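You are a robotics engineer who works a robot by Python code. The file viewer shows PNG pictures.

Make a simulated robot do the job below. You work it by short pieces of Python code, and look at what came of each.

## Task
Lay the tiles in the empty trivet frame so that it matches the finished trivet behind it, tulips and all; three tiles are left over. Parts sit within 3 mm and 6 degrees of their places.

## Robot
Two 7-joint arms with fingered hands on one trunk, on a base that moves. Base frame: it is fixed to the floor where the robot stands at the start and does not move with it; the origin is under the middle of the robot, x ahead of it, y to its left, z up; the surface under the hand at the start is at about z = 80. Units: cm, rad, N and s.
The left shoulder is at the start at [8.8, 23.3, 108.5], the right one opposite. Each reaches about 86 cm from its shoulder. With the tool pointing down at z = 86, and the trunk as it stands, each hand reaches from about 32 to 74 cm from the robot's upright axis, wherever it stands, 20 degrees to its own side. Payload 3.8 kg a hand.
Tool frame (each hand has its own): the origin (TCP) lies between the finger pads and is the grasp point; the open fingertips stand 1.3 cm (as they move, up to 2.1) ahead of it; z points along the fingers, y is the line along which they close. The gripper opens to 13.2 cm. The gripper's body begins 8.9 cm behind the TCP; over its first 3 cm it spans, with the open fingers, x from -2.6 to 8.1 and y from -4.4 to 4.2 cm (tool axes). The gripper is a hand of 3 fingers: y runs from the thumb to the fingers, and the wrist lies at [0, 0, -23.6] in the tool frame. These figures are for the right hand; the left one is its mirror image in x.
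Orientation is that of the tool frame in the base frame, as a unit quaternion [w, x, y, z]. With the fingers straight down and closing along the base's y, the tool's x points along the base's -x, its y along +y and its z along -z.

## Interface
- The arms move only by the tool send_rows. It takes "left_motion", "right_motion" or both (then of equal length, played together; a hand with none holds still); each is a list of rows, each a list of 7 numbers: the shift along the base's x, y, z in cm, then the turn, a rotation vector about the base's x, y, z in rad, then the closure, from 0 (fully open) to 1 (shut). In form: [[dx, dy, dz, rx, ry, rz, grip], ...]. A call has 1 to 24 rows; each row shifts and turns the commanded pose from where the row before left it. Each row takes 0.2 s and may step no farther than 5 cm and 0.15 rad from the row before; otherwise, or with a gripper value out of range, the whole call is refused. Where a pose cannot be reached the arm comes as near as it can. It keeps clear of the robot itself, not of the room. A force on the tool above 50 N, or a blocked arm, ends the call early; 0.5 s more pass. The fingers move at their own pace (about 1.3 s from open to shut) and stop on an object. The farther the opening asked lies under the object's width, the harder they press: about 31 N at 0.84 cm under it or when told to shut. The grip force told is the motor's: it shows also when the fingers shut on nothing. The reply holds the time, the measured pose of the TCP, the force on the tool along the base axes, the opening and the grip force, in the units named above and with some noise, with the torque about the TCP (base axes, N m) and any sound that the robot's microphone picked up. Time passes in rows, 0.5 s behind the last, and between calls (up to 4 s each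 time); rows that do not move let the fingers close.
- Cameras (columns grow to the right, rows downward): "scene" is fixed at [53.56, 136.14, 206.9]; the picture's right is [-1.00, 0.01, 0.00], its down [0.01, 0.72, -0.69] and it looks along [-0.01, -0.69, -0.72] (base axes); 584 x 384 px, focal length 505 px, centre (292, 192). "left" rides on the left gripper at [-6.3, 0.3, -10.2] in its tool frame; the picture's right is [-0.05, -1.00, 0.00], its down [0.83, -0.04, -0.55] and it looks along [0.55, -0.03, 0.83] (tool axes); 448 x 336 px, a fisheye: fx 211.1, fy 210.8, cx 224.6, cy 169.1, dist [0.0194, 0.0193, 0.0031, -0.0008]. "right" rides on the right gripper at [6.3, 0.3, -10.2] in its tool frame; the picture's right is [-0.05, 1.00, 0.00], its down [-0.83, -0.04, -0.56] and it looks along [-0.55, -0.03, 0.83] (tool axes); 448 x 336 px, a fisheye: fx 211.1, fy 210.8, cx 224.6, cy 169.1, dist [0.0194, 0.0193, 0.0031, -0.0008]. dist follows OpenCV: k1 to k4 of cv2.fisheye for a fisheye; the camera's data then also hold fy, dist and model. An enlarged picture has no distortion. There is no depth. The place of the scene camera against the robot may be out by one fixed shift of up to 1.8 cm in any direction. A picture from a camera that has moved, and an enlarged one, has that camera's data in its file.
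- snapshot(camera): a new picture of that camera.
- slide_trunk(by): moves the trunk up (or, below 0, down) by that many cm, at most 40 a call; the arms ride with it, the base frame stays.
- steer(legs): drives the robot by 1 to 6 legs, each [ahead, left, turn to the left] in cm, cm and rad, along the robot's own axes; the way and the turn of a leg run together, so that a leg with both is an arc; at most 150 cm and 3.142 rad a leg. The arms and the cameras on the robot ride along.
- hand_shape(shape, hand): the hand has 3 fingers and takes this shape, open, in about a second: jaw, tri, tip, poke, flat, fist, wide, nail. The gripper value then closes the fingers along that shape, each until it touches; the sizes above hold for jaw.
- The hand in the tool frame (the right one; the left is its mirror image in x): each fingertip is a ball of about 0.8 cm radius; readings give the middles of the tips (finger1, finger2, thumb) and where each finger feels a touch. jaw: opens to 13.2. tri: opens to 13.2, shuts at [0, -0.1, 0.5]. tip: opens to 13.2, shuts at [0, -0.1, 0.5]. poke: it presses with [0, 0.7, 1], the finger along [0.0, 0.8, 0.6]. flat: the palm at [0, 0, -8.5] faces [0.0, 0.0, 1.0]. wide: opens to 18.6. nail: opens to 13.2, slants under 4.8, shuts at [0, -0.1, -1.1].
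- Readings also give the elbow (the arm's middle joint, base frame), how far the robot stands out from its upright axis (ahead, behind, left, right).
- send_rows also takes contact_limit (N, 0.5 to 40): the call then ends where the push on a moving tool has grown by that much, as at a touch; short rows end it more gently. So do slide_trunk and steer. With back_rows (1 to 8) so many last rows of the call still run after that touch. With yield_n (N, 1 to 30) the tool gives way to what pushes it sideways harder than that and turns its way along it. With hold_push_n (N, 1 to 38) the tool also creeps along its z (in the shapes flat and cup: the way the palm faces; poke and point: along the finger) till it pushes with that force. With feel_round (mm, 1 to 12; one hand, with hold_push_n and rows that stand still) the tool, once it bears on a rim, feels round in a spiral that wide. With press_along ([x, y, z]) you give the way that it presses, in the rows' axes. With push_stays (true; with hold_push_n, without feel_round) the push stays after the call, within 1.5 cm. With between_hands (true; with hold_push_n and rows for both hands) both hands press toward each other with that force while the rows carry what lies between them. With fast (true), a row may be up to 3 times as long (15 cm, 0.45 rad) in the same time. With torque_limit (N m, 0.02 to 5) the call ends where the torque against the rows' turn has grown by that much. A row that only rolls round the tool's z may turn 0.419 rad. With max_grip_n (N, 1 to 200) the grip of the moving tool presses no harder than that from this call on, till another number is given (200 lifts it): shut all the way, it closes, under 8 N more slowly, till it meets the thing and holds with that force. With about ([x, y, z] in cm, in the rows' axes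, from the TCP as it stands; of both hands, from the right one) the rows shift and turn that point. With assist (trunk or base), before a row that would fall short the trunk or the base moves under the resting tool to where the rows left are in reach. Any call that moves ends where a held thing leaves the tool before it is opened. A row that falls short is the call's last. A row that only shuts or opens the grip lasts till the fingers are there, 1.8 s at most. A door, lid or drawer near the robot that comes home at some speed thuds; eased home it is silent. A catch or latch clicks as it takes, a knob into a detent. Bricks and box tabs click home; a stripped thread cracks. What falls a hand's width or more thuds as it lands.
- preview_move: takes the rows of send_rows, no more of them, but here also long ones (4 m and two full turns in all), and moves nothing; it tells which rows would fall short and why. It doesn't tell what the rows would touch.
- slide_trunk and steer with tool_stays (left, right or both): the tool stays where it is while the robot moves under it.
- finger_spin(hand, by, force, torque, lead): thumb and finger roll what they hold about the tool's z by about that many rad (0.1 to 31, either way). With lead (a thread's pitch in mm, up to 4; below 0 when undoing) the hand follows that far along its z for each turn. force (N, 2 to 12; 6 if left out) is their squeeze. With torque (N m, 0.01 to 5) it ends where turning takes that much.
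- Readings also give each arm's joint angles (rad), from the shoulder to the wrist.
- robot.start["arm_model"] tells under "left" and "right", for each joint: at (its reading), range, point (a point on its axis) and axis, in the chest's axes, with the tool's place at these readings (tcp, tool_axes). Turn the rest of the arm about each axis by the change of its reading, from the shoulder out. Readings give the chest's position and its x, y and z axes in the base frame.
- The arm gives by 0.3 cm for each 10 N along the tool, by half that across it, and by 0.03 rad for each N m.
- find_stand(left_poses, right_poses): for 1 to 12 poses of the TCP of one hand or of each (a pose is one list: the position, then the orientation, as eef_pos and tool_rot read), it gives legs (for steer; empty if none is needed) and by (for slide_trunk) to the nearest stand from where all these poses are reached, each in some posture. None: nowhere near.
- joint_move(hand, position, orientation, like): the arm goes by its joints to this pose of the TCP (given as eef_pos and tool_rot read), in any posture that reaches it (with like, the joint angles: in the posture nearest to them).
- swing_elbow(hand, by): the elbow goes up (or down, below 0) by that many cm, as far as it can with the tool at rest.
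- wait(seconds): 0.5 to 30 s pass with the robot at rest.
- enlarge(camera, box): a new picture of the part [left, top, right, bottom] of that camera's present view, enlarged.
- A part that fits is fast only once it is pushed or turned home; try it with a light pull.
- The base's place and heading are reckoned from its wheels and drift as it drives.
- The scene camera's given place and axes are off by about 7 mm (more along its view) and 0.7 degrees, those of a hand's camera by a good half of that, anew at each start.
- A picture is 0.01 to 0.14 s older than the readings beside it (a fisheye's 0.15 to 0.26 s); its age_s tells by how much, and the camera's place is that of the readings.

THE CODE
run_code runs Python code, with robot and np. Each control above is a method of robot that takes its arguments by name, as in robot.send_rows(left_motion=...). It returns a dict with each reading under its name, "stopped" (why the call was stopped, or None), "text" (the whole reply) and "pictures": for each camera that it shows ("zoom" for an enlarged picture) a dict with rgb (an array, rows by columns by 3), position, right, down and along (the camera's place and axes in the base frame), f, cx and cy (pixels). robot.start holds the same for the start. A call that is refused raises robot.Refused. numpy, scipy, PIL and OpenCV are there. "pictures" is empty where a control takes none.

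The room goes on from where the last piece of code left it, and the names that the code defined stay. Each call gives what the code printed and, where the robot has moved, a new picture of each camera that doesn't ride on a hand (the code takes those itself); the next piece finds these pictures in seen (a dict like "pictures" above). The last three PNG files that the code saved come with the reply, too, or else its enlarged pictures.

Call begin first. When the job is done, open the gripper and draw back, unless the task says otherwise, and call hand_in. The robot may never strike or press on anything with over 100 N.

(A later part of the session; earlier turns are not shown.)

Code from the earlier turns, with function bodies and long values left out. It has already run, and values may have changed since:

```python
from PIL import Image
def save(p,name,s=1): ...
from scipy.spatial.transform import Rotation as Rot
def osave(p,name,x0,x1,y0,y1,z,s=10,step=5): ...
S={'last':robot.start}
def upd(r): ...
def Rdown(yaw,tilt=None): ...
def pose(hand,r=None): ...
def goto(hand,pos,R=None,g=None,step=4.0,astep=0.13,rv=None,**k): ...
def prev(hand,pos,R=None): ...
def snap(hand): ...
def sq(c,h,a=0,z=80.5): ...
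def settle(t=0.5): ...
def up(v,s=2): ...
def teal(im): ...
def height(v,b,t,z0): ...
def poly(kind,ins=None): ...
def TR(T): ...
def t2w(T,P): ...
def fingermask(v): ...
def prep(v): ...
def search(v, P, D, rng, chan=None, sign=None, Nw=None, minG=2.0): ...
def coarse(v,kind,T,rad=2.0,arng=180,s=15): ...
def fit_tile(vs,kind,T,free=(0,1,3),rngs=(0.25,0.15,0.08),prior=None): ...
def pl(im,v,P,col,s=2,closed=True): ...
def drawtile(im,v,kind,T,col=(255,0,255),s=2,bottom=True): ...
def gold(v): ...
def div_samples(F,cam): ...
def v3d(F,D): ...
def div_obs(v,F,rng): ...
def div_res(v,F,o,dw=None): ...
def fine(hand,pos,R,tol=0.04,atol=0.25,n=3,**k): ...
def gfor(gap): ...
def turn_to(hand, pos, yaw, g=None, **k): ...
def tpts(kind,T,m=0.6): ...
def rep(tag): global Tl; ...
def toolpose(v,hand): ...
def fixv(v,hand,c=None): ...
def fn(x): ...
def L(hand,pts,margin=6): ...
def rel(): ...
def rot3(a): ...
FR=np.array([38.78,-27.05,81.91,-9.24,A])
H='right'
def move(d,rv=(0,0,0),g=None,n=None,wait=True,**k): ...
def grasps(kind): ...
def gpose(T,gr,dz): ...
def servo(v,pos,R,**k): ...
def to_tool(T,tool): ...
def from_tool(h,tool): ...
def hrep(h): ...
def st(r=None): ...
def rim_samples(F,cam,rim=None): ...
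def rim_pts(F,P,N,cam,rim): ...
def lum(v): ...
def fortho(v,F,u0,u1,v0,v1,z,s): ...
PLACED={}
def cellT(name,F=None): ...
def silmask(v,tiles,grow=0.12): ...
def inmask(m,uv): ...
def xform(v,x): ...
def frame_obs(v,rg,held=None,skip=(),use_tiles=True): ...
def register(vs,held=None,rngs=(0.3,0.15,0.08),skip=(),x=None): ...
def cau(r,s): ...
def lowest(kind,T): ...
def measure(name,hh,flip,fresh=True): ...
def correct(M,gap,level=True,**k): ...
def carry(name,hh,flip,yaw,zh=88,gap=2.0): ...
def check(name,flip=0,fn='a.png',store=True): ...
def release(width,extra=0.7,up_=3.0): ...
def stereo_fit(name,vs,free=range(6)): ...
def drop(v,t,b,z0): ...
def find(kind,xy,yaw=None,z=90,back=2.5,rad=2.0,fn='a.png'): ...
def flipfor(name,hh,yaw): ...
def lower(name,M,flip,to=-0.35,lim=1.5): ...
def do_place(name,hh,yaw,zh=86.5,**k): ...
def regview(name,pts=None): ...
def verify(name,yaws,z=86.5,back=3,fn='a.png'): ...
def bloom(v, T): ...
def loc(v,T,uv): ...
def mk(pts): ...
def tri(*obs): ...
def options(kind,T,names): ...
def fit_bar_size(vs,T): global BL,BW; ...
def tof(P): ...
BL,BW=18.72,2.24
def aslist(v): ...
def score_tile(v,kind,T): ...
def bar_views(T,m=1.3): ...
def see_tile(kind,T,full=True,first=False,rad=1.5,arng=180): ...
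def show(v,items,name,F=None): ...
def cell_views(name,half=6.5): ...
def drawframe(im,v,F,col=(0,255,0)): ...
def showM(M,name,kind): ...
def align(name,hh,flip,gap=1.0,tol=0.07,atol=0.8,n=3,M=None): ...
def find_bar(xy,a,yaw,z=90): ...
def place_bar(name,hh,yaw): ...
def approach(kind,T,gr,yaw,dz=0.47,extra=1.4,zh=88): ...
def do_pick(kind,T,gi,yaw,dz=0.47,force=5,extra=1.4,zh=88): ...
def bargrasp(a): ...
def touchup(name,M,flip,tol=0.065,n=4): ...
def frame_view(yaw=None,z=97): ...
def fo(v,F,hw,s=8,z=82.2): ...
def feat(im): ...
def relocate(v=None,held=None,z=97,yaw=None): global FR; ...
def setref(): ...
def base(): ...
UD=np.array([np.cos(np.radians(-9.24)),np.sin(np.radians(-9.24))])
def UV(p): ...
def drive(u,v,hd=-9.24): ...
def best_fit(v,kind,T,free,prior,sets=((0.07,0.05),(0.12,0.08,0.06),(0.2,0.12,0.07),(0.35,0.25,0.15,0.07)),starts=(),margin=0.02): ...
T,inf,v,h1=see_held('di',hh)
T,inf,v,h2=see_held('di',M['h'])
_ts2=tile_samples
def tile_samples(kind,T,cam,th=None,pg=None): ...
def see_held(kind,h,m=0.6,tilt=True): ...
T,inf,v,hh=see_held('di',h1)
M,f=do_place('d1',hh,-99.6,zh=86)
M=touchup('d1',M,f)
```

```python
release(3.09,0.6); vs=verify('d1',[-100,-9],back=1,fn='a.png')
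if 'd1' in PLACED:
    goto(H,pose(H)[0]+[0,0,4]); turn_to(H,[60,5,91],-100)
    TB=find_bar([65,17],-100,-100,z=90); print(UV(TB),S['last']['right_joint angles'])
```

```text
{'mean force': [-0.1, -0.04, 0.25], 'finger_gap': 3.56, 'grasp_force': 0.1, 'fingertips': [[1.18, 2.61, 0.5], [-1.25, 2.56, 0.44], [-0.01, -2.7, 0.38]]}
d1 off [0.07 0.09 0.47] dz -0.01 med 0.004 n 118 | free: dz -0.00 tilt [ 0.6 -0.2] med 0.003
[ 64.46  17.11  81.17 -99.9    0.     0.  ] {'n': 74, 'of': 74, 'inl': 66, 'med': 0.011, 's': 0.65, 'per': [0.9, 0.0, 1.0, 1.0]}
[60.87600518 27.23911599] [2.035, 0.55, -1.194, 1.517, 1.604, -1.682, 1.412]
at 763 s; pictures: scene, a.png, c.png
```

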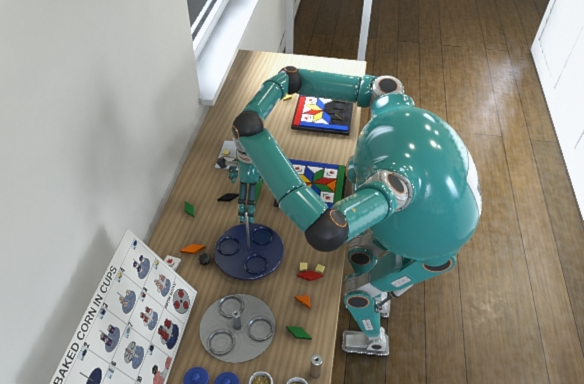

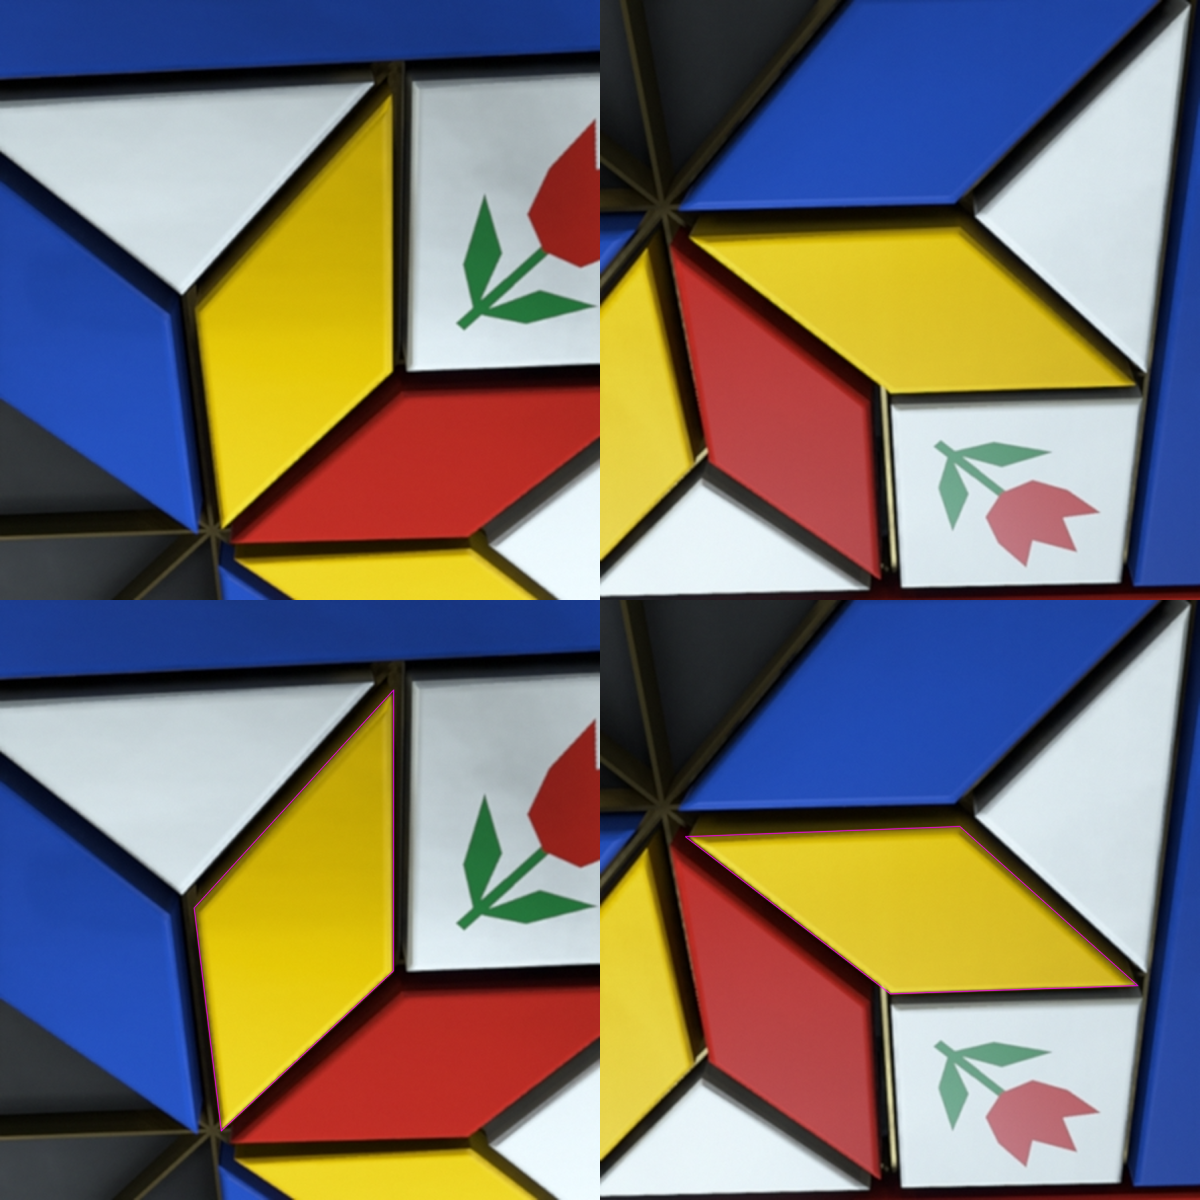

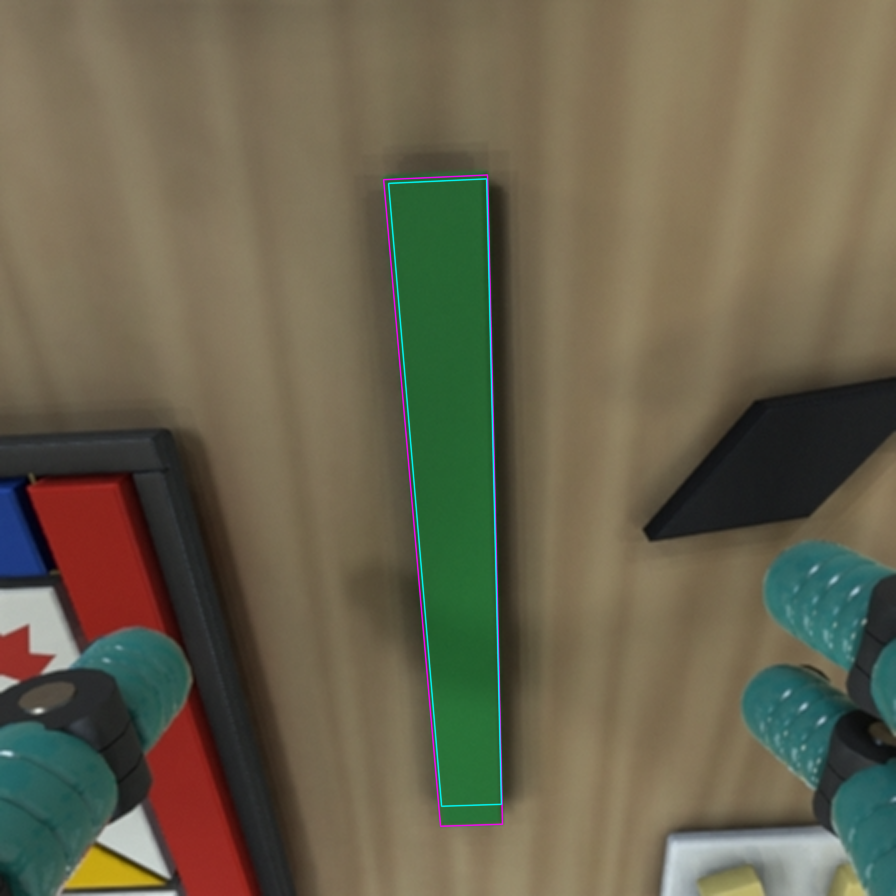

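```python
hh=do_pick('bar',TB,bargrasp(0),-100,dz=0.40,force=9)
goto(H,pose(H)[0]*[1,1,0]+[0,0,87],step=1.5); goto(H,[48,-22,87],step=3.5); print(st())
M,f=place_bar('b2',hh,-99.6); print(S['last']['right_joint angles'])
```

```text
goto err [-0.36 -0.03 -0.18] 0.26
hover [ 64.56  17.32  81.36 -99.92   0.     0.  ] {'n': 82, 'of': 222, 'inl': 88, 'med': 0.002, 's': 0.97, 'per': [1.0, 1.0, 1.0, 1.0]}
down [ 64.41  17.27  81.38 -99.9    0.     0.  ] 0.9 err [ 0.02  0.02 -0.08] 0.03 tcp z 81.7
in hand [-1.33 -0.04  0.32] tilt [ 0.  -0.1] tcp z 81.7
{'mean force': [0.08, 0.18, 0.16], 'finger_gap': 1.84, 'grasp_force': 8.9, 'fingertips': [[1.23, 1.74, 0.46], [-1.21, 1.7, 0.5], [-0.05, -1.79, 0.34]], 'touch': [[1.23, 1.11, 0.53], [-1.19, 1.06, 0.51], [0.04, -1.19, 0.41]]}
lifted in hand [-1.34 -0.06  0.34] tilt [-1.2  1.2] {'n': 77, 'of': 222, 'inl': 83, 'med': 0.003, 's': 0.88, 'per': [0.9, 1.0, 0.9, 1.0]}
{'finger_gap': 1.82, 'grasp_force': 8.9, 'fingertips': [[1.23, 1.74, 0.46], [-1.21, 1.7, 0.5], [-0.05, -1.79, 0.34]], 'touch': [[1.19, 1.11, 0.51], [-1.1, 1.08, 0.61], [0.04, -1.09, 0.36]]}
goto err [-1.63 -0.39 -0.3 ] 0.26
goto err [-1.5  -0.32 -1.45] 0.35
 err [-1.59 -0.31] yaw 0.23 tilt [ 2.2 -0.8] bottom over dividers 2.85..3.62 | tile 76 / 222 0.004 | frame {'div': 15, 'rim': 79, 'til': 669, 'med': 0.009, 'inl': 0.98} [ 0.08 -0.06 -0.1  -0.19 -0.18 -0.1 ]
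 err [-1.23 -0.28] yaw -0.30 tilt [ 1.9 -1. ] bottom over dividers 2.10..2.78 | tile 81 / 222 0.004 | frame {'div': 21, 'rim': 92, 'til': 699, 'med': 0.01, 'inl': 0.96} [-0.   -0.05 -0.05 -0.24 -0.1  -0.01]
 err [-0.71  0.04] yaw -0.24 tilt [ 1.1 -0.1] bottom over dividers 1.60..1.97 | tile 82 / 222 0.005 | frame {'div': 33, 'rim': 92, 'til': 738, 'med': 0.01, 'inl': 0.96} [-0.02 -0.13 -0.1  -0.32 -0.07 -0.11]
 err [-0.61  0.15] yaw -0.24 tilt [ 1.2 -0.2] bottom over dividers 1.42..1.81 | tile 82 / 222 0.005 | frame {'div': 36, 'rim': 89, 'til': 743, 'med': 0.01, 'inl': 0.96} [ 0.04 -0.05 -0.08 -0.31 -0.03 -0.08]
 err [-0.48  0.17] yaw 0.17 tilt [1.  0.1] bottom over dividers 1.26..1.57 | tile 82 / 222 0.005 | frame {'div': 38, 'rim': 87, 'til': 732, 'med': 0.01, 'inl': 0.96} [ 0.05 -0.09 -0.11 -0.3  -0.02 -0.13]
 err [-0.43  0.25] yaw 0.16 tilt [0.8 0.1] bottom over dividers 1.21..1.48 | tile 86 / 222 0.004 | frame {'div': 41, 'rim': 87, 'til': 771, 'med': 0.009, 'inl': 0.96} [ 0.08 -0.09  0.   -0.29 -0.04 -0.12]
STOPPED: stopped in row 12 (right hand): the force on the tool changed by as much as was asked; the commanded pose now lies on the row's line, as far along as the tool got
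{'mean force': [-0.52, 0.18, -0.88], 'finger_gap': 1.82, 'grasp_force': 9.0, 'fingertips': [[1.23, 1.74, 0.46], [-1.24, 1.61, 0.46], [-0.05, -1.79, 0.34]], 'touch': [[1.29, 1.08, 0.53], [-1.14, 1.08, 0.52], [0.08, -1.17, 0.39]]}
 err [-0.19  0.25] yaw 0.21 tilt [0.5 0.3] bottom over dividers 0.18..0.35 | tile 81 / 222 0.005 | frame {'div': 41, 'rim': 77, 'til': 807, 'med': 0.01, 'inl': 0.96} [ 0.07 -0.1  -0.08 -0.32 -0.02 -0.09]
in hand [-1.38 -0.09  0.3 ] tilt [-2.7 -0.6] {'n': 76, 'of': 222, 'inl': 81, 'med': 0.005, 's': 0.82, 'per': [0.8, 1.0, 0.9, 1.0]}
[1.93, 2.562, -1.803, 2.512, 1.592, -1.278, 0.333]
at 788 s; pictures: scene, a.png, b.png
```

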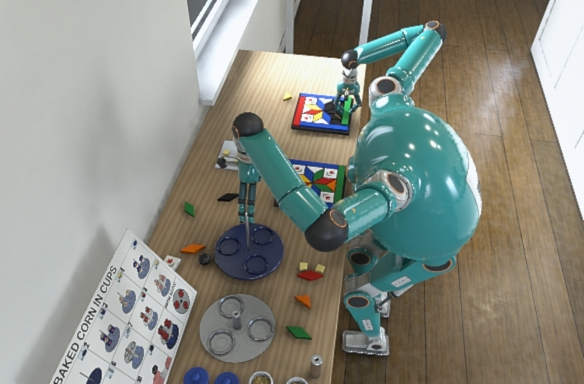

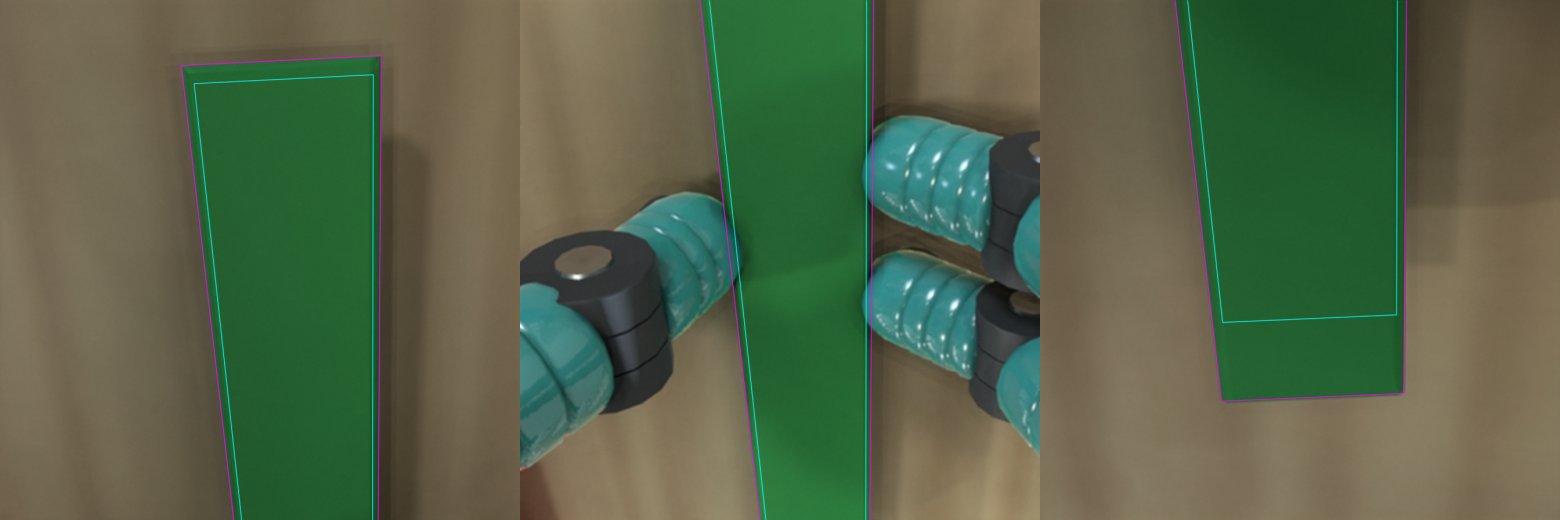

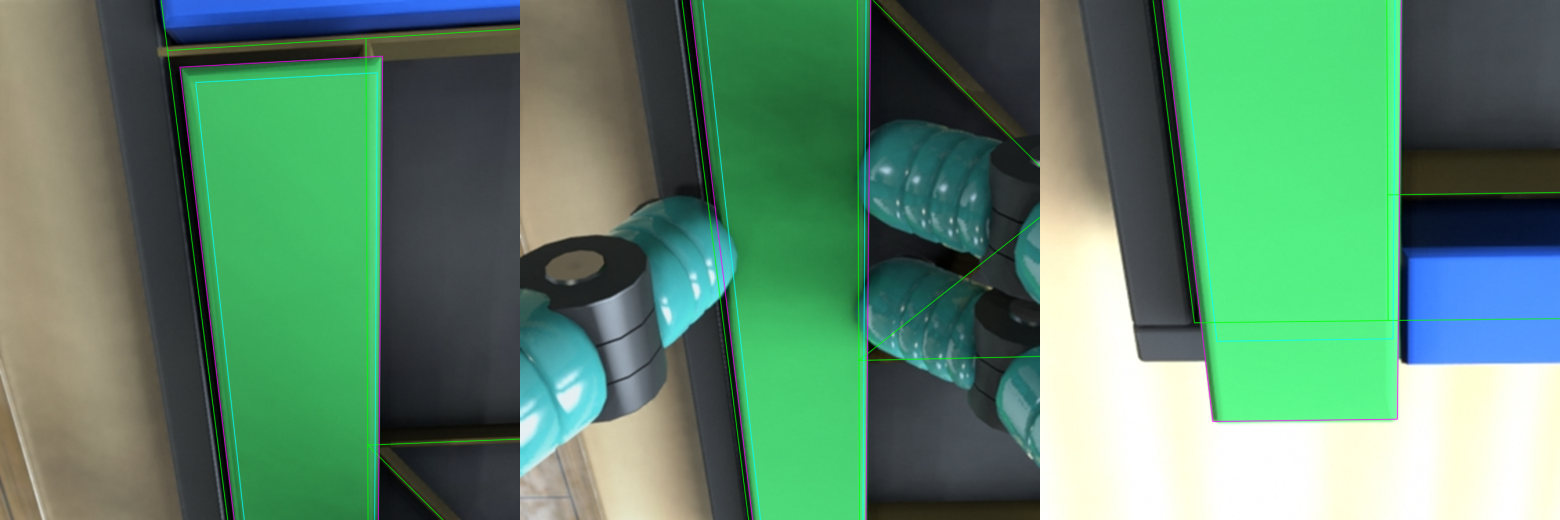

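```python
hh=M['h']
move([0.0,0,2.0],n=4); print(pose(H)[0],st())
r=upd(robot.steer(legs=[[-8,0,0]],tool_stays='right')); settle(.6); print(base(),UV(base()),pose(H)[0],S['last']['right_joint angles'],st())
def refind(held=None,name=None):
    # update the frame's pose from the present view, wide search
    global FR
    v=L(H,sq(FR,12.5,FR[3],82)); old=FR.copy()
    for it in range(2):
        x,fi=register([v],held,rngs=(0.7,0.4,0.25,0.15,0.08) if it==0 else (0.15,0.08)); p=v['tool'][0]
        Mx=Rot.from_rotvec(np.radians(x[3:])).as_matrix(); c=p+Mx.T@(FR[:3]-p-x[:3]); FR[:2]=c[:2]; FR[3]-=x[5]
    print('refind shift',(FR-old)[[0,1,3]].round(2),'dz',round(c[2]-FR[2],2),fi); im=up(v); drawframe(im,v,FR); Image.fromarray(im).save('c.png'); return fi
fi=refind(('bar',hh))
M=measure('b2',hh,f)
```

```text
[ 29.93 -25.74  85.45] {'mean force': [0.11, -0.08, -0.92], 'finger_gap': 1.82, 'grasp_force': 8.8, 'fingertips': [[1.2, 1.69, 0.5], [-1.24, 1.65, 0.46], [-0.05, -1.79, 0.34]], 'touch': [[1.22, 1.05, 0.56], [-1.05, 1.12, 0.43], [0.02, -1.1, 0.35]]}
[16.32  22.86  -0.176] [12.43760126 25.18388522] [ 29.93 -25.74  85.45] [1.702, 2.56, -1.599, 2.51, 1.71, -1.183, 0.307] {'mean force': [0.12, -0.06, -0.75], 'finger_gap': 1.82, 'grasp_force': 9.1, 'fingertips': [[1.2, 1.69, 0.5], [-1.24, 1.65, 0.46], [-0.05, -1.79, 0.34]], 'touch': [[1.15, 1.03, 0.54], [-1.13, 1.07, 0.48], [-0.01, -1.09, 0.45]]}
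refind shift [-0.03  0.04  0.13] dz 0.02 {'div': 16, 'rim': 57, 'til': 624, 'med': 0.01, 'inl': 0.95}
 err [-0.39  0.19] yaw 0.51 tilt [0.1 1.9] bottom over dividers 2.03..2.18 | tile 78 / 222 0.004 | frame {'div': 43, 'rim': 89, 'til': 745, 'med': 0.011, 'inl': 0.96} [-0.02  0.   -0.03 -0.23 -0.07  0.04]
at 791 s; pictures: scene, c.png
```

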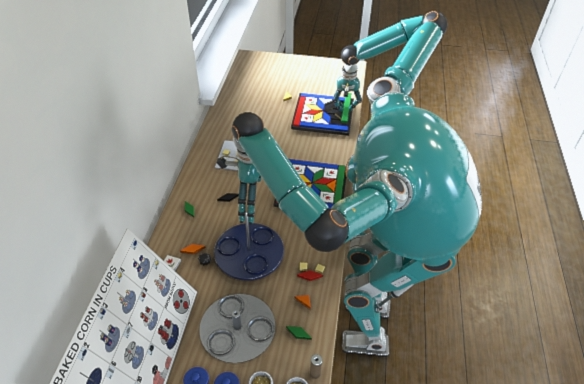

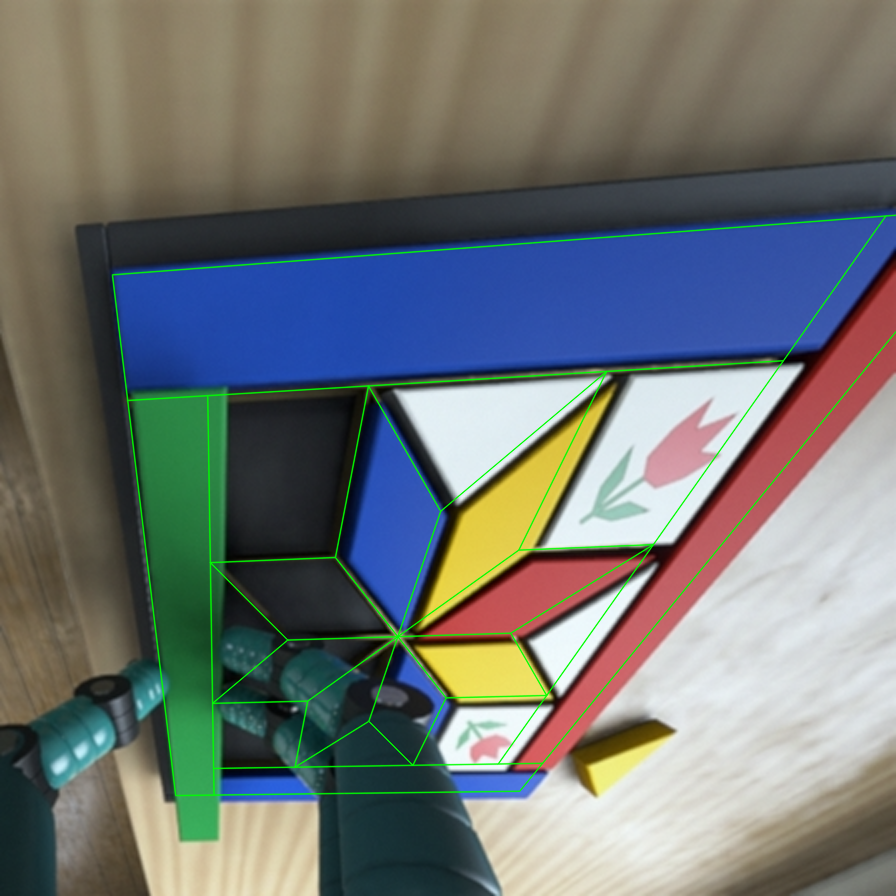

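```python
print(r['text'])
```

```text
clock: 790.6
left_eef_pos: [62.76, 45.48, 109.46]
left_tool_rot: [0.0, 0.086, 0.996, 0.0]
left_ft_force: [0.0, -0.8, -0.2]
left_ft_torque: [0.02, 0.0, 0.0]
left_finger_gap: 13.19
left_grasp_force: 0.1
left_shape: jaw
left_fingertips: [[-1.16, 7.37, 0.47], [1.2, 7.39, 0.44], [0.05, -7.47, 0.41]]
left_joint angles: [2.676, 1.62, -1.653, 1.864, -1.028, 1.852, -0.738]
left_elbow: [45.51, 67.73, 123.52]
right_eef_pos: [29.93, -25.74, 85.45]
right_tool_rot: [0.004, 0.764, 0.645, -0.019]
right_ft_force: [0.0, 0.3, -1.5]
right_ft_torque: [0.02, -0.01, 0.03]
right_finger_gap: 1.82
right_grasp_force: 9.2
right_shape: jaw
right_fingertips: [[1.2, 1.69, 0.5], [-1.24, 1.65, 0.46], [-0.05, -1.79, 0.34]]
right_touch: [[1.18, 1.16, 0.53], [-1.07, 1.13, 0.44], [0.01, -1.08, 0.37]]
right_joint angles: [1.702, 2.56, -1.599, 2.51, 1.71, -1.183, 0.307]
right_elbow: [2.81, -25.36, 120.76]
trunk travel left (down, up): [-37.5, 10.7]
robot x, y, heading: [16.32, 22.86, -0.176]
stands out: [50.7, 28.0, 56.8, 57.0]
chest position: [20.41, 22.04, 107.5]
chest axes: [[0.8796, -0.1531, -0.4504], [0.1716, 0.9852, 0.0001], [0.4437, -0.0773, 0.8928]]
cut short: leg 1
at 791 s; pictures: none, as the robot has not moved
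```

```python
p0,Rc=pose(H)
goto(H,np.r_[p0[:2]+UD*8,87],Rdown(-99.6),step=2); print(S['last']['right_joint angles'],st())
r=upd(robot.steer(legs=[[-8,0,0]])); print(r['text'].split('\n')[-1]); settle(.6); print(base(),UV(base()),pose(H)[0],S['last']['right_joint angles'],st())
fi=refind(('bar',hh))
if fi['inl']>0.8:
    carry('b2',hh,f,-99.6,zh=86); M=align('b2',hh,f,gap=1.1); print(hrep(M['h']),S['last']['right_joint angles']); showM(M,'a.png','bar')
```

```text
[1.758, 2.314, -1.51, 2.311, 1.794, -1.258, 0.368] {'finger_gap': 1.82, 'grasp_force': 9.2, 'fingertips': [[1.2, 1.69, 0.5], [-1.24, 1.65, 0.46], [-0.05, -1.79, 0.34]], 'touch': [[1.28, 1.07, 0.48], [-1.12, 1.12, 0.5], [-0.01, -1.12, 0.41]]}
chest axes: [[0.8812, -0.1526, -0.4475], [0.1706, 0.9853, 0.0001], [0.4409, -0.0764, 0.8943]]
[ 8.06  24.23  -0.173] [ 4.06479835 25.20979798] [ 29.84 -25.66  87.14] [1.756, 2.314, -1.511, 2.313, 1.792, -1.257, 0.368] {'mean force': [0.32, -0.03, -1.06], 'finger_gap': 1.82, 'grasp_force': 8.9, 'fingertips': [[1.2, 1.69, 0.5], [-1.24, 1.65, 0.46], [-0.05, -1.79, 0.34]], 'touch': [[1.17, 1.06, 0.52], [-1.07, 1.11, 0.47], [-0.01, -1.14, 0.37]]}
refind shift [0.06 0.09 0.1 ] dz 0.07 {'div': 19, 'rim': 60, 'til': 626, 'med': 0.01, 'inl': 0.94}
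 err [ 0.07 -0.06] yaw -0.33 tilt [ 2.4 -0.5] bottom over dividers 1.52..2.33 | tile 77 / 222 0.005 | frame {'div': 45, 'rim': 89, 'til': 840, 'med': 0.009, 'inl': 0.94} [-0.06 -0.   -0.09 -0.19 -0.06  0.1 ]
 err [-0.04 -0.02] yaw -0.32 tilt [0.2 0.5] bottom over dividers 1.14..1.19 | tile 80 / 222 0.005 | frame {'div': 39, 'rim': 89, 'til': 776, 'med': 0.009, 'inl': 0.95} [-0.04 -0.01 -0.04 -0.27 -0.1   0.11]
 err [ 0.08 -0.01] yaw 0.18 tilt [0.1 0.6] bottom over dividers 1.32..1.36 | tile 81 / 222 0.003 | frame {'div': 47, 'rim': 89, 'til': 774, 'med': 0.009, 'inl': 0.96} [-0.04  0.09 -0.06 -0.19 -0.11  0.04]
 err [-0.04 -0.01] yaw 0.20 tilt [0.4 0.5] bottom over dividers 1.04..1.18 | tile 81 / 222 0.004 | frame {'div': 40, 'rim': 90, 'til': 747, 'med': 0.009, 'inl': 0.95} [-0.06 -0.05 -0.13 -0.31 -0.05  0.09]
in hand [-1.38 -0.06  0.32] tilt [-3.2  0.4] [1.7, 2.276, -1.543, 2.356, 1.681, -1.194, 0.459]
at 800 s; pictures: scene, c.png, a.png
```

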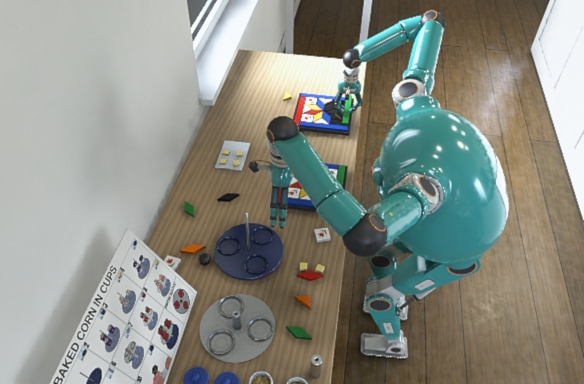

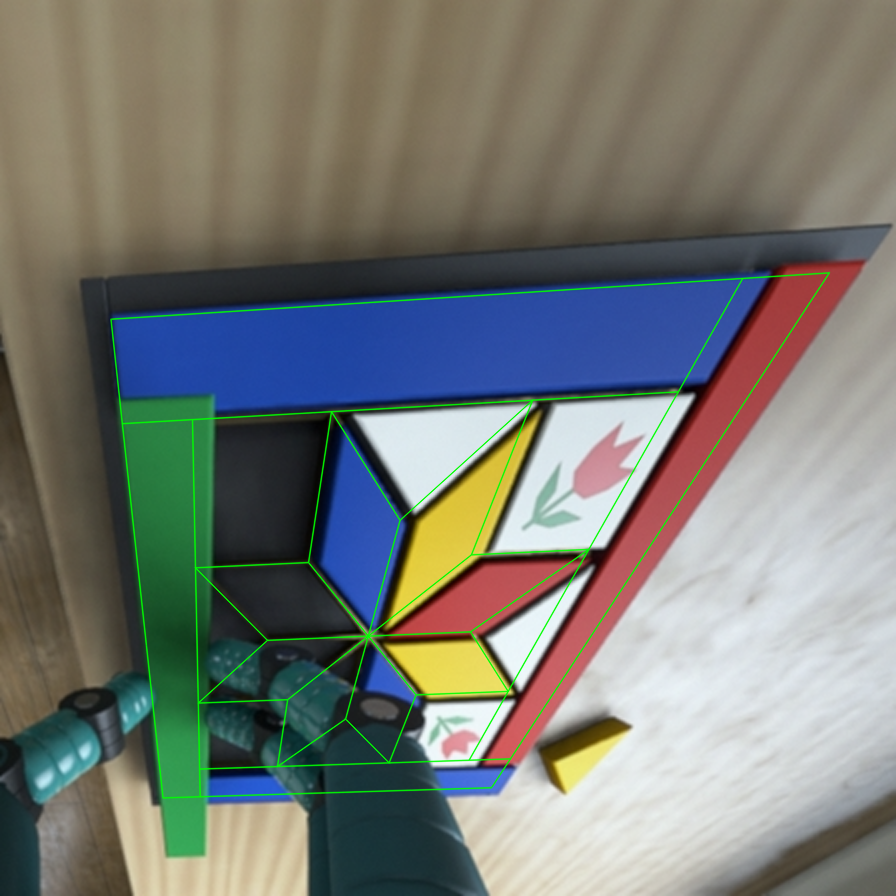

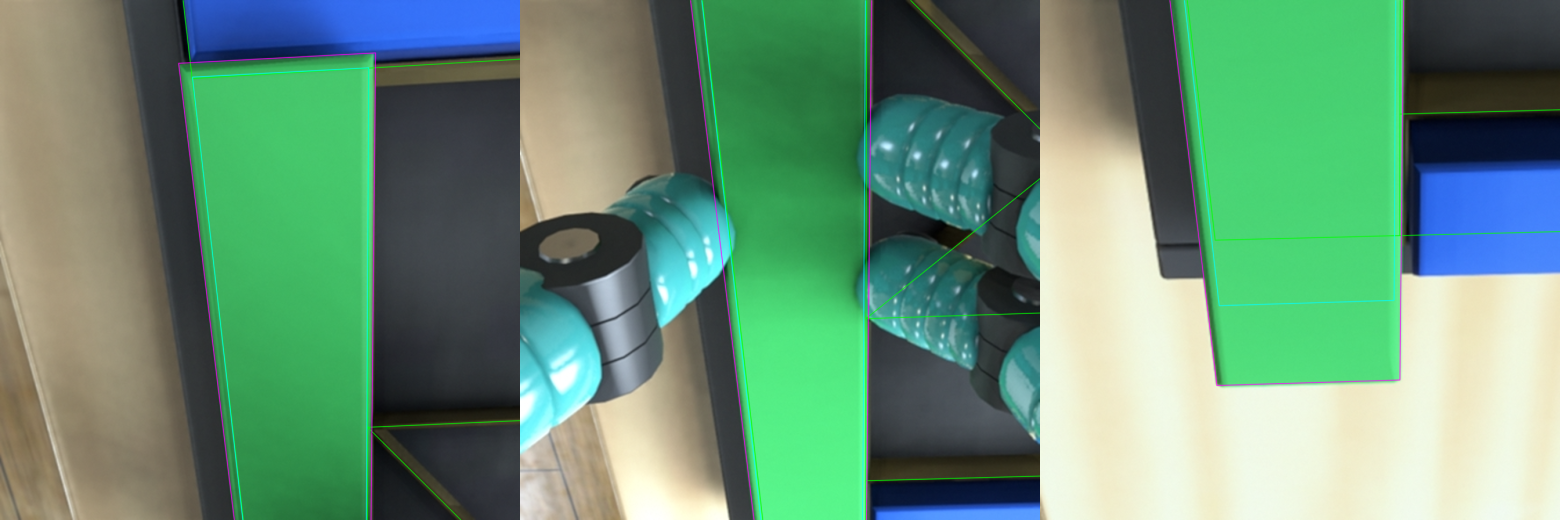

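```python
M=lower('b2',M,f)
```

```text
STOPPED: stopped in row 12 (right hand): the force on the tool changed by as much as was asked; the commanded pose now lies on the row's line, as far along as the tool got
{'mean force': [0.0, -0.26, 0.38], 'finger_gap': 1.81, 'grasp_force': 9.0, 'fingertips': [[1.2, 1.69, 0.5], [-1.24, 1.65, 0.46], [-0.05, -1.79, 0.34]], 'touch': [[1.18, 1.11, 0.53], [-1.08, 1.08, 0.39], [0.09, -1.33, 0.61]]}
 err [-0.03 -0.02] yaw 0.17 tilt [0.2 0.5] bottom over dividers 0.06..0.12 | tile 80 / 222 0.004 | frame {'div': 33, 'rim': 89, 'til': 838, 'med': 0.009, 'inl': 0.95} [-0.12 -0.   -0.05 -0.29 -0.1   0.09]
in hand [-1.3  -0.07  0.31] tilt [-3.   0.3] {'n': 79, 'of': 222, 'inl': 80, 'med': 0.004, 's': 0.8, 'per': [0.9, 1.0, 0.7, 1.0]}
at 804 s; pictures: scene, b.png
```

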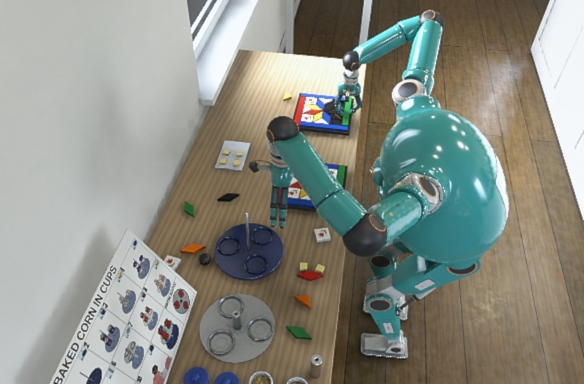

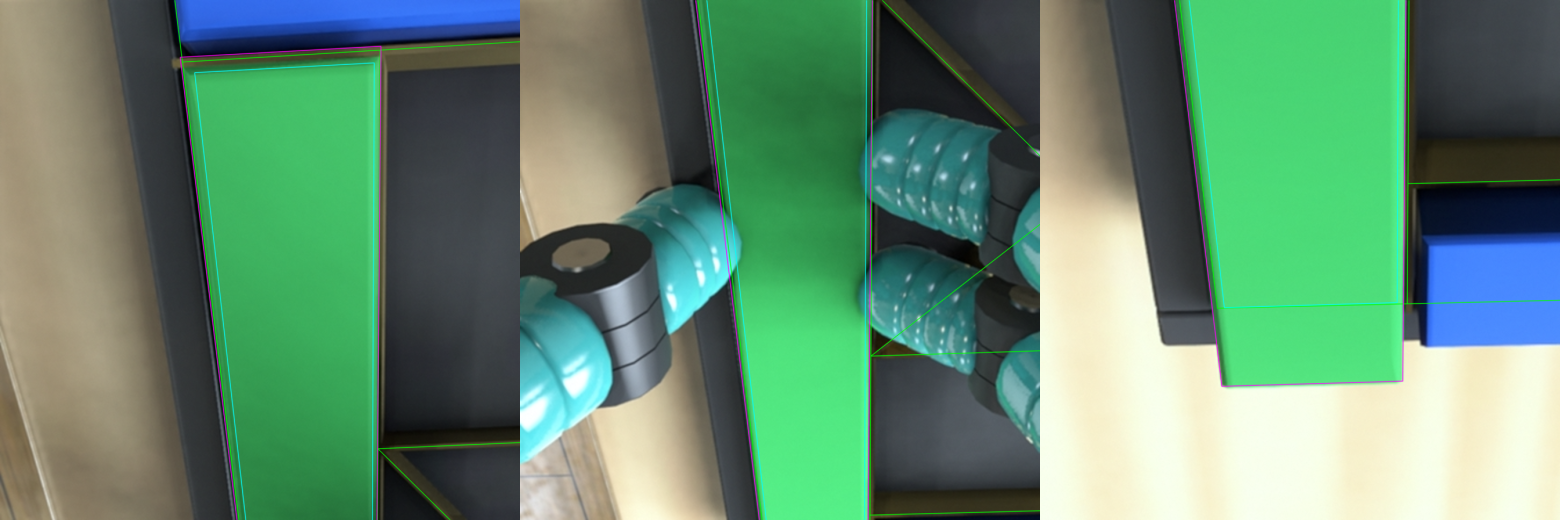

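```python
def see_held(kind,h,m=0.6,tilt=True):
    T=from_tool(h,pose(H))
    if kind=='bar': vs=bar_views(T); v=dict(vs[1]); v['all']=vs
    else: v=vs=L(H,tpts(kind,T,m))
    T=from_tool(h,v['tool']); wide=S.get('wide')
    st_=[from_tool((h[0]+[0,dy,0],h[1]),v['tool']) for dy in((-0.12,0.12) if wide else (-0.05,0.05))]
    S['sil']=True
    try:
        if kind=='bar': T,inf=best_fit(vs,kind,T,range(6),[0,0,0.2,0,0.02,0.02],sets=((0.06,0.05),(0.1,0.06)),starts=st_,margin=0.1)
        elif wide: T,inf=best_fit(vs,kind,T,(0,1,2,3),[0,0,0.2,0,0,0],starts=st_)
        else: T,inf=best_fit(vs,kind,T,(0,1,2,3),[0,0,0.4,0,0,0],sets=((0.06,0.05),(0.1,0.06)),starts=st_,margin=0.08)
    finally: S['sil']=False
    return T,inf,v,to_tool(T,v['tool'])
M=measure('b2',(M['h'][0]+[-0.08,0,0],M['h'][1]),f); print(hrep(M['h']))
M=touchup('b2',M,f,tol=0.055); print(hrep(M['h'])); showM(M,'b.png','bar')
```

```text
err [-0.02  0.06] yaw 0.18 tilt [0.4 0.6] bottom over dividers 0.01..0.13 | tile 83 / 222 0.006 | frame {'div': 33, 'rim': 89, 'til': 843, 'med': 0.008, 'inl': 0.95} [-0.12 -0.   -0.05 -0.31 -0.1   0.1 ]
in hand [-1.38 -0.06  0.34] tilt [-3.2  0.5]
 err [-0.02  0.08] yaw -0.36 tilt [0.8 0.6] bottom over dividers 0.11..0.37 | tile 81 / 222 0.007 | frame {'div': 35, 'rim': 88, 'til': 850, 'med': 0.009, 'inl': 0.95} [-0.01  0.01 -0.08 -0.27 -0.04  0.1 ]
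 err [-0.01 -0.01] yaw 0.12 tilt [0.7 0.5] bottom over dividers 0.26..0.49 | tile 85 / 222 0.004 | frame {'div': 35, 'rim': 89, 'til': 782, 'med': 0.009, 'inl': 0.96} [ 0.01 -0.01 -0.08 -0.26 -0.08  0.17]
in hand [-1.39 -0.07  0.29] tilt [-3.5  0.4]
at 806 s; pictures: scene, b.png
```

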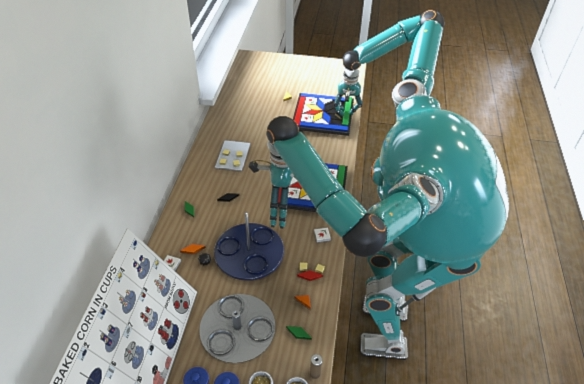

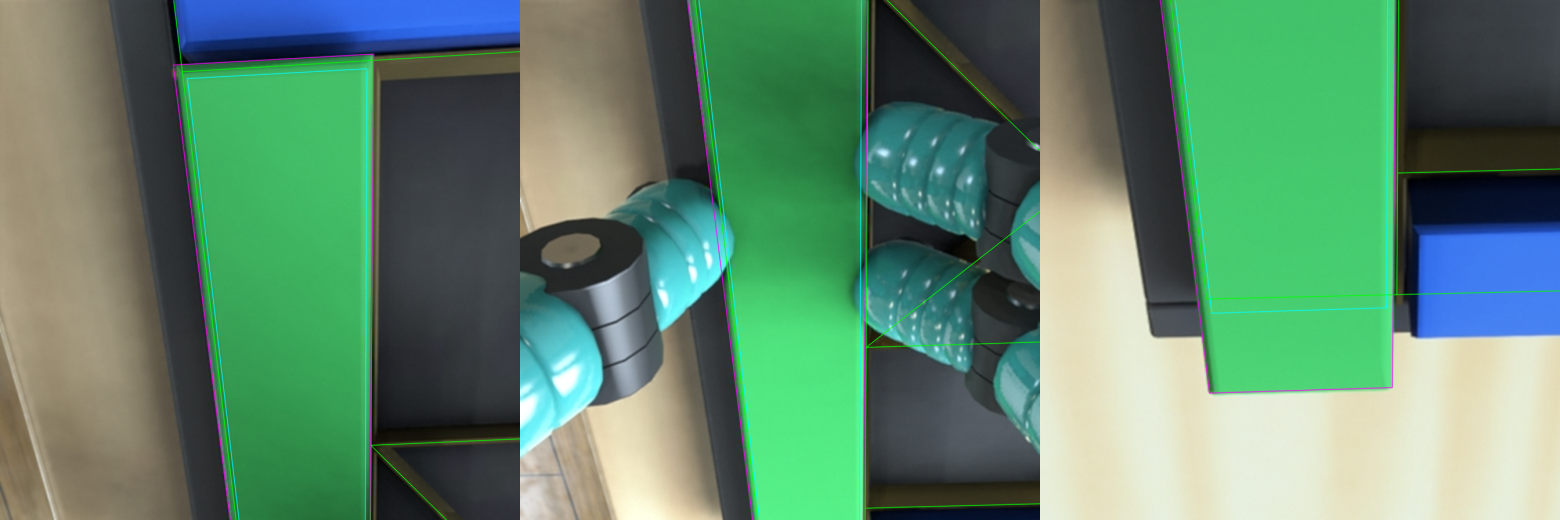

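```python
release(BW,0.6); vs=verify('b2',[-100,-189],z=89,back=2.5,fn='a.png')
if 'b2' in PLACED: setref(); print(S['last']['right_joint angles'],S['last']['right_elbow'])
```

```text
{'mean force': [-0.48, 0.29, -0.42], 'finger_gap': 2.66, 'grasp_force': 0.0, 'fingertips': [[1.2, 2.2, 0.47], [-1.18, 2.17, 0.5], [0.01, -2.34, 0.47]]}
b2 off [-0.02 -0.04 -0.13] dz -0.01 med 0.008 n 132 | free: dz -0.00 tilt [-0.6  0.5] med 0.007
ref [-0.    0.02 -0.    0.09 -0.09  0.21] {'div': 42, 'rim': 102, 'til': 746, 'med': 0.008, 'inl': 0.93}
[1.824, 2.084, -1.206, 2.011, 1.927, -1.611, -1.18] [8.25, -30.93, 118.42]
at 821 s; pictures: scene, a.png
```

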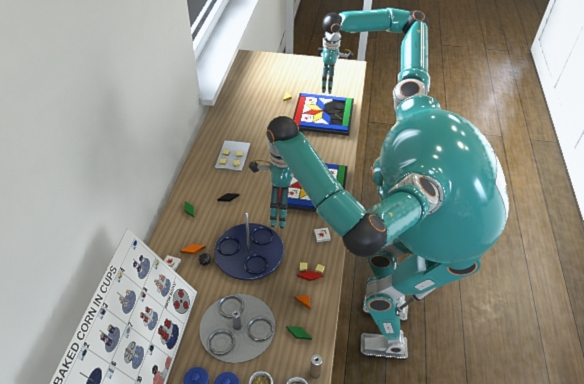

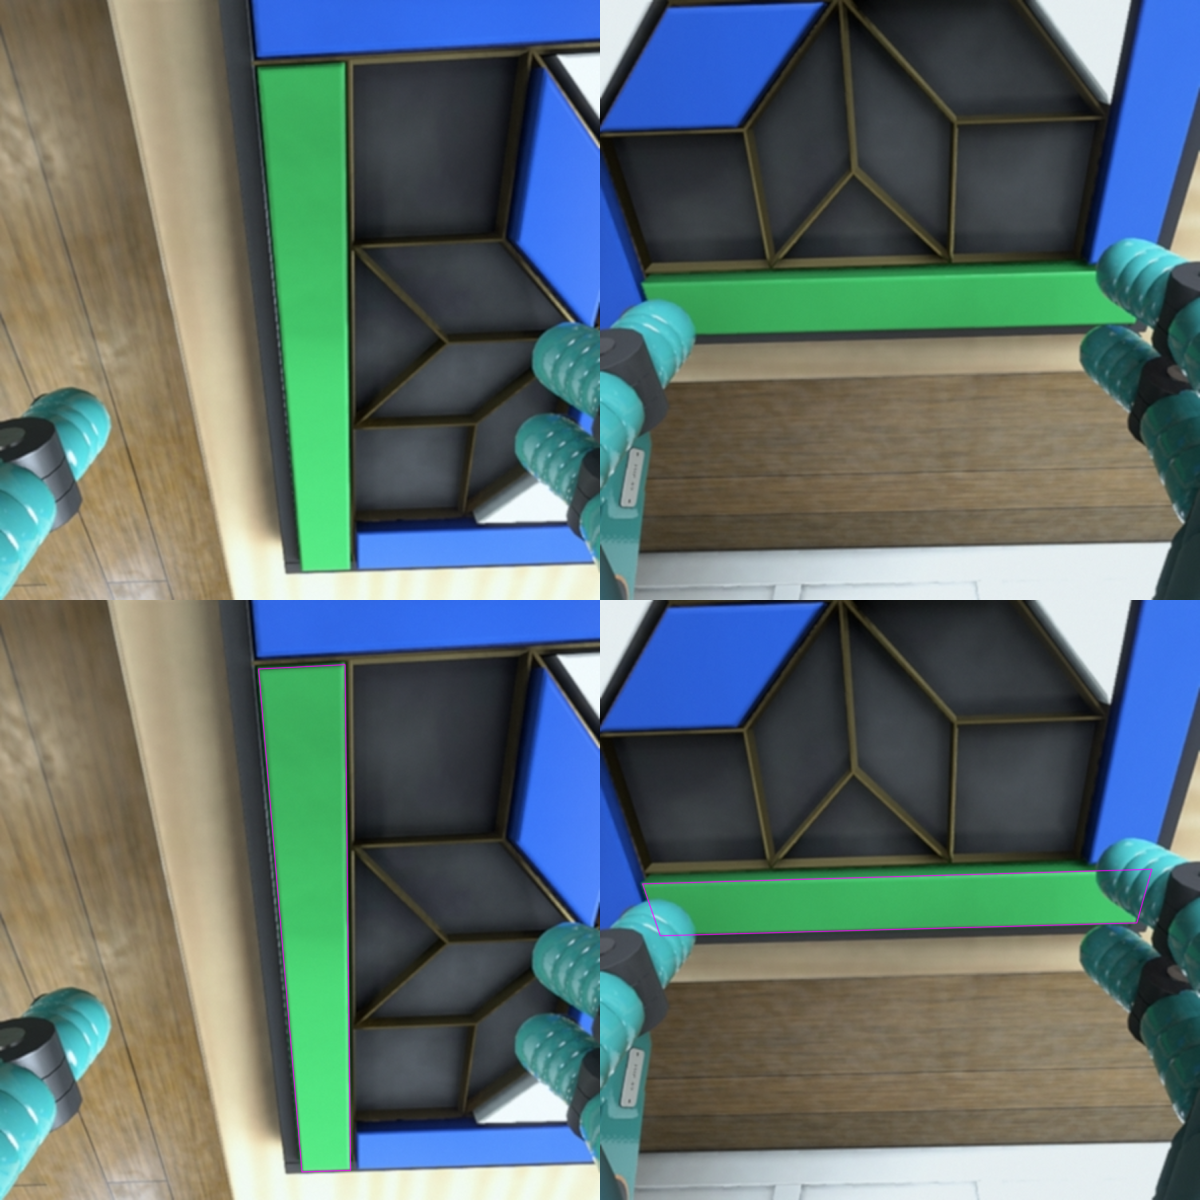

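```python
pL,RL=pose('left'); print(prev('left',pL,Rdown(-70)).split('\n')[0])
goto('left',pL,Rdown(-60)); settle(.6); print(S['last']['left_joint angles'])
pl_=snap('left'); save(pl_,'a.png',2.4)
osave(pl_,'b.png',25,100,20,110,81,11)
osave(pl_,'c.png',-80,60,0,220,0,4.5,20)
```

```text
every row is in reach
[2.616, 1.621, -1.581, 1.868, -1.035, 1.866, -1.606]
at 824 s; pictures: scene, a.png, b.png, c.png
```

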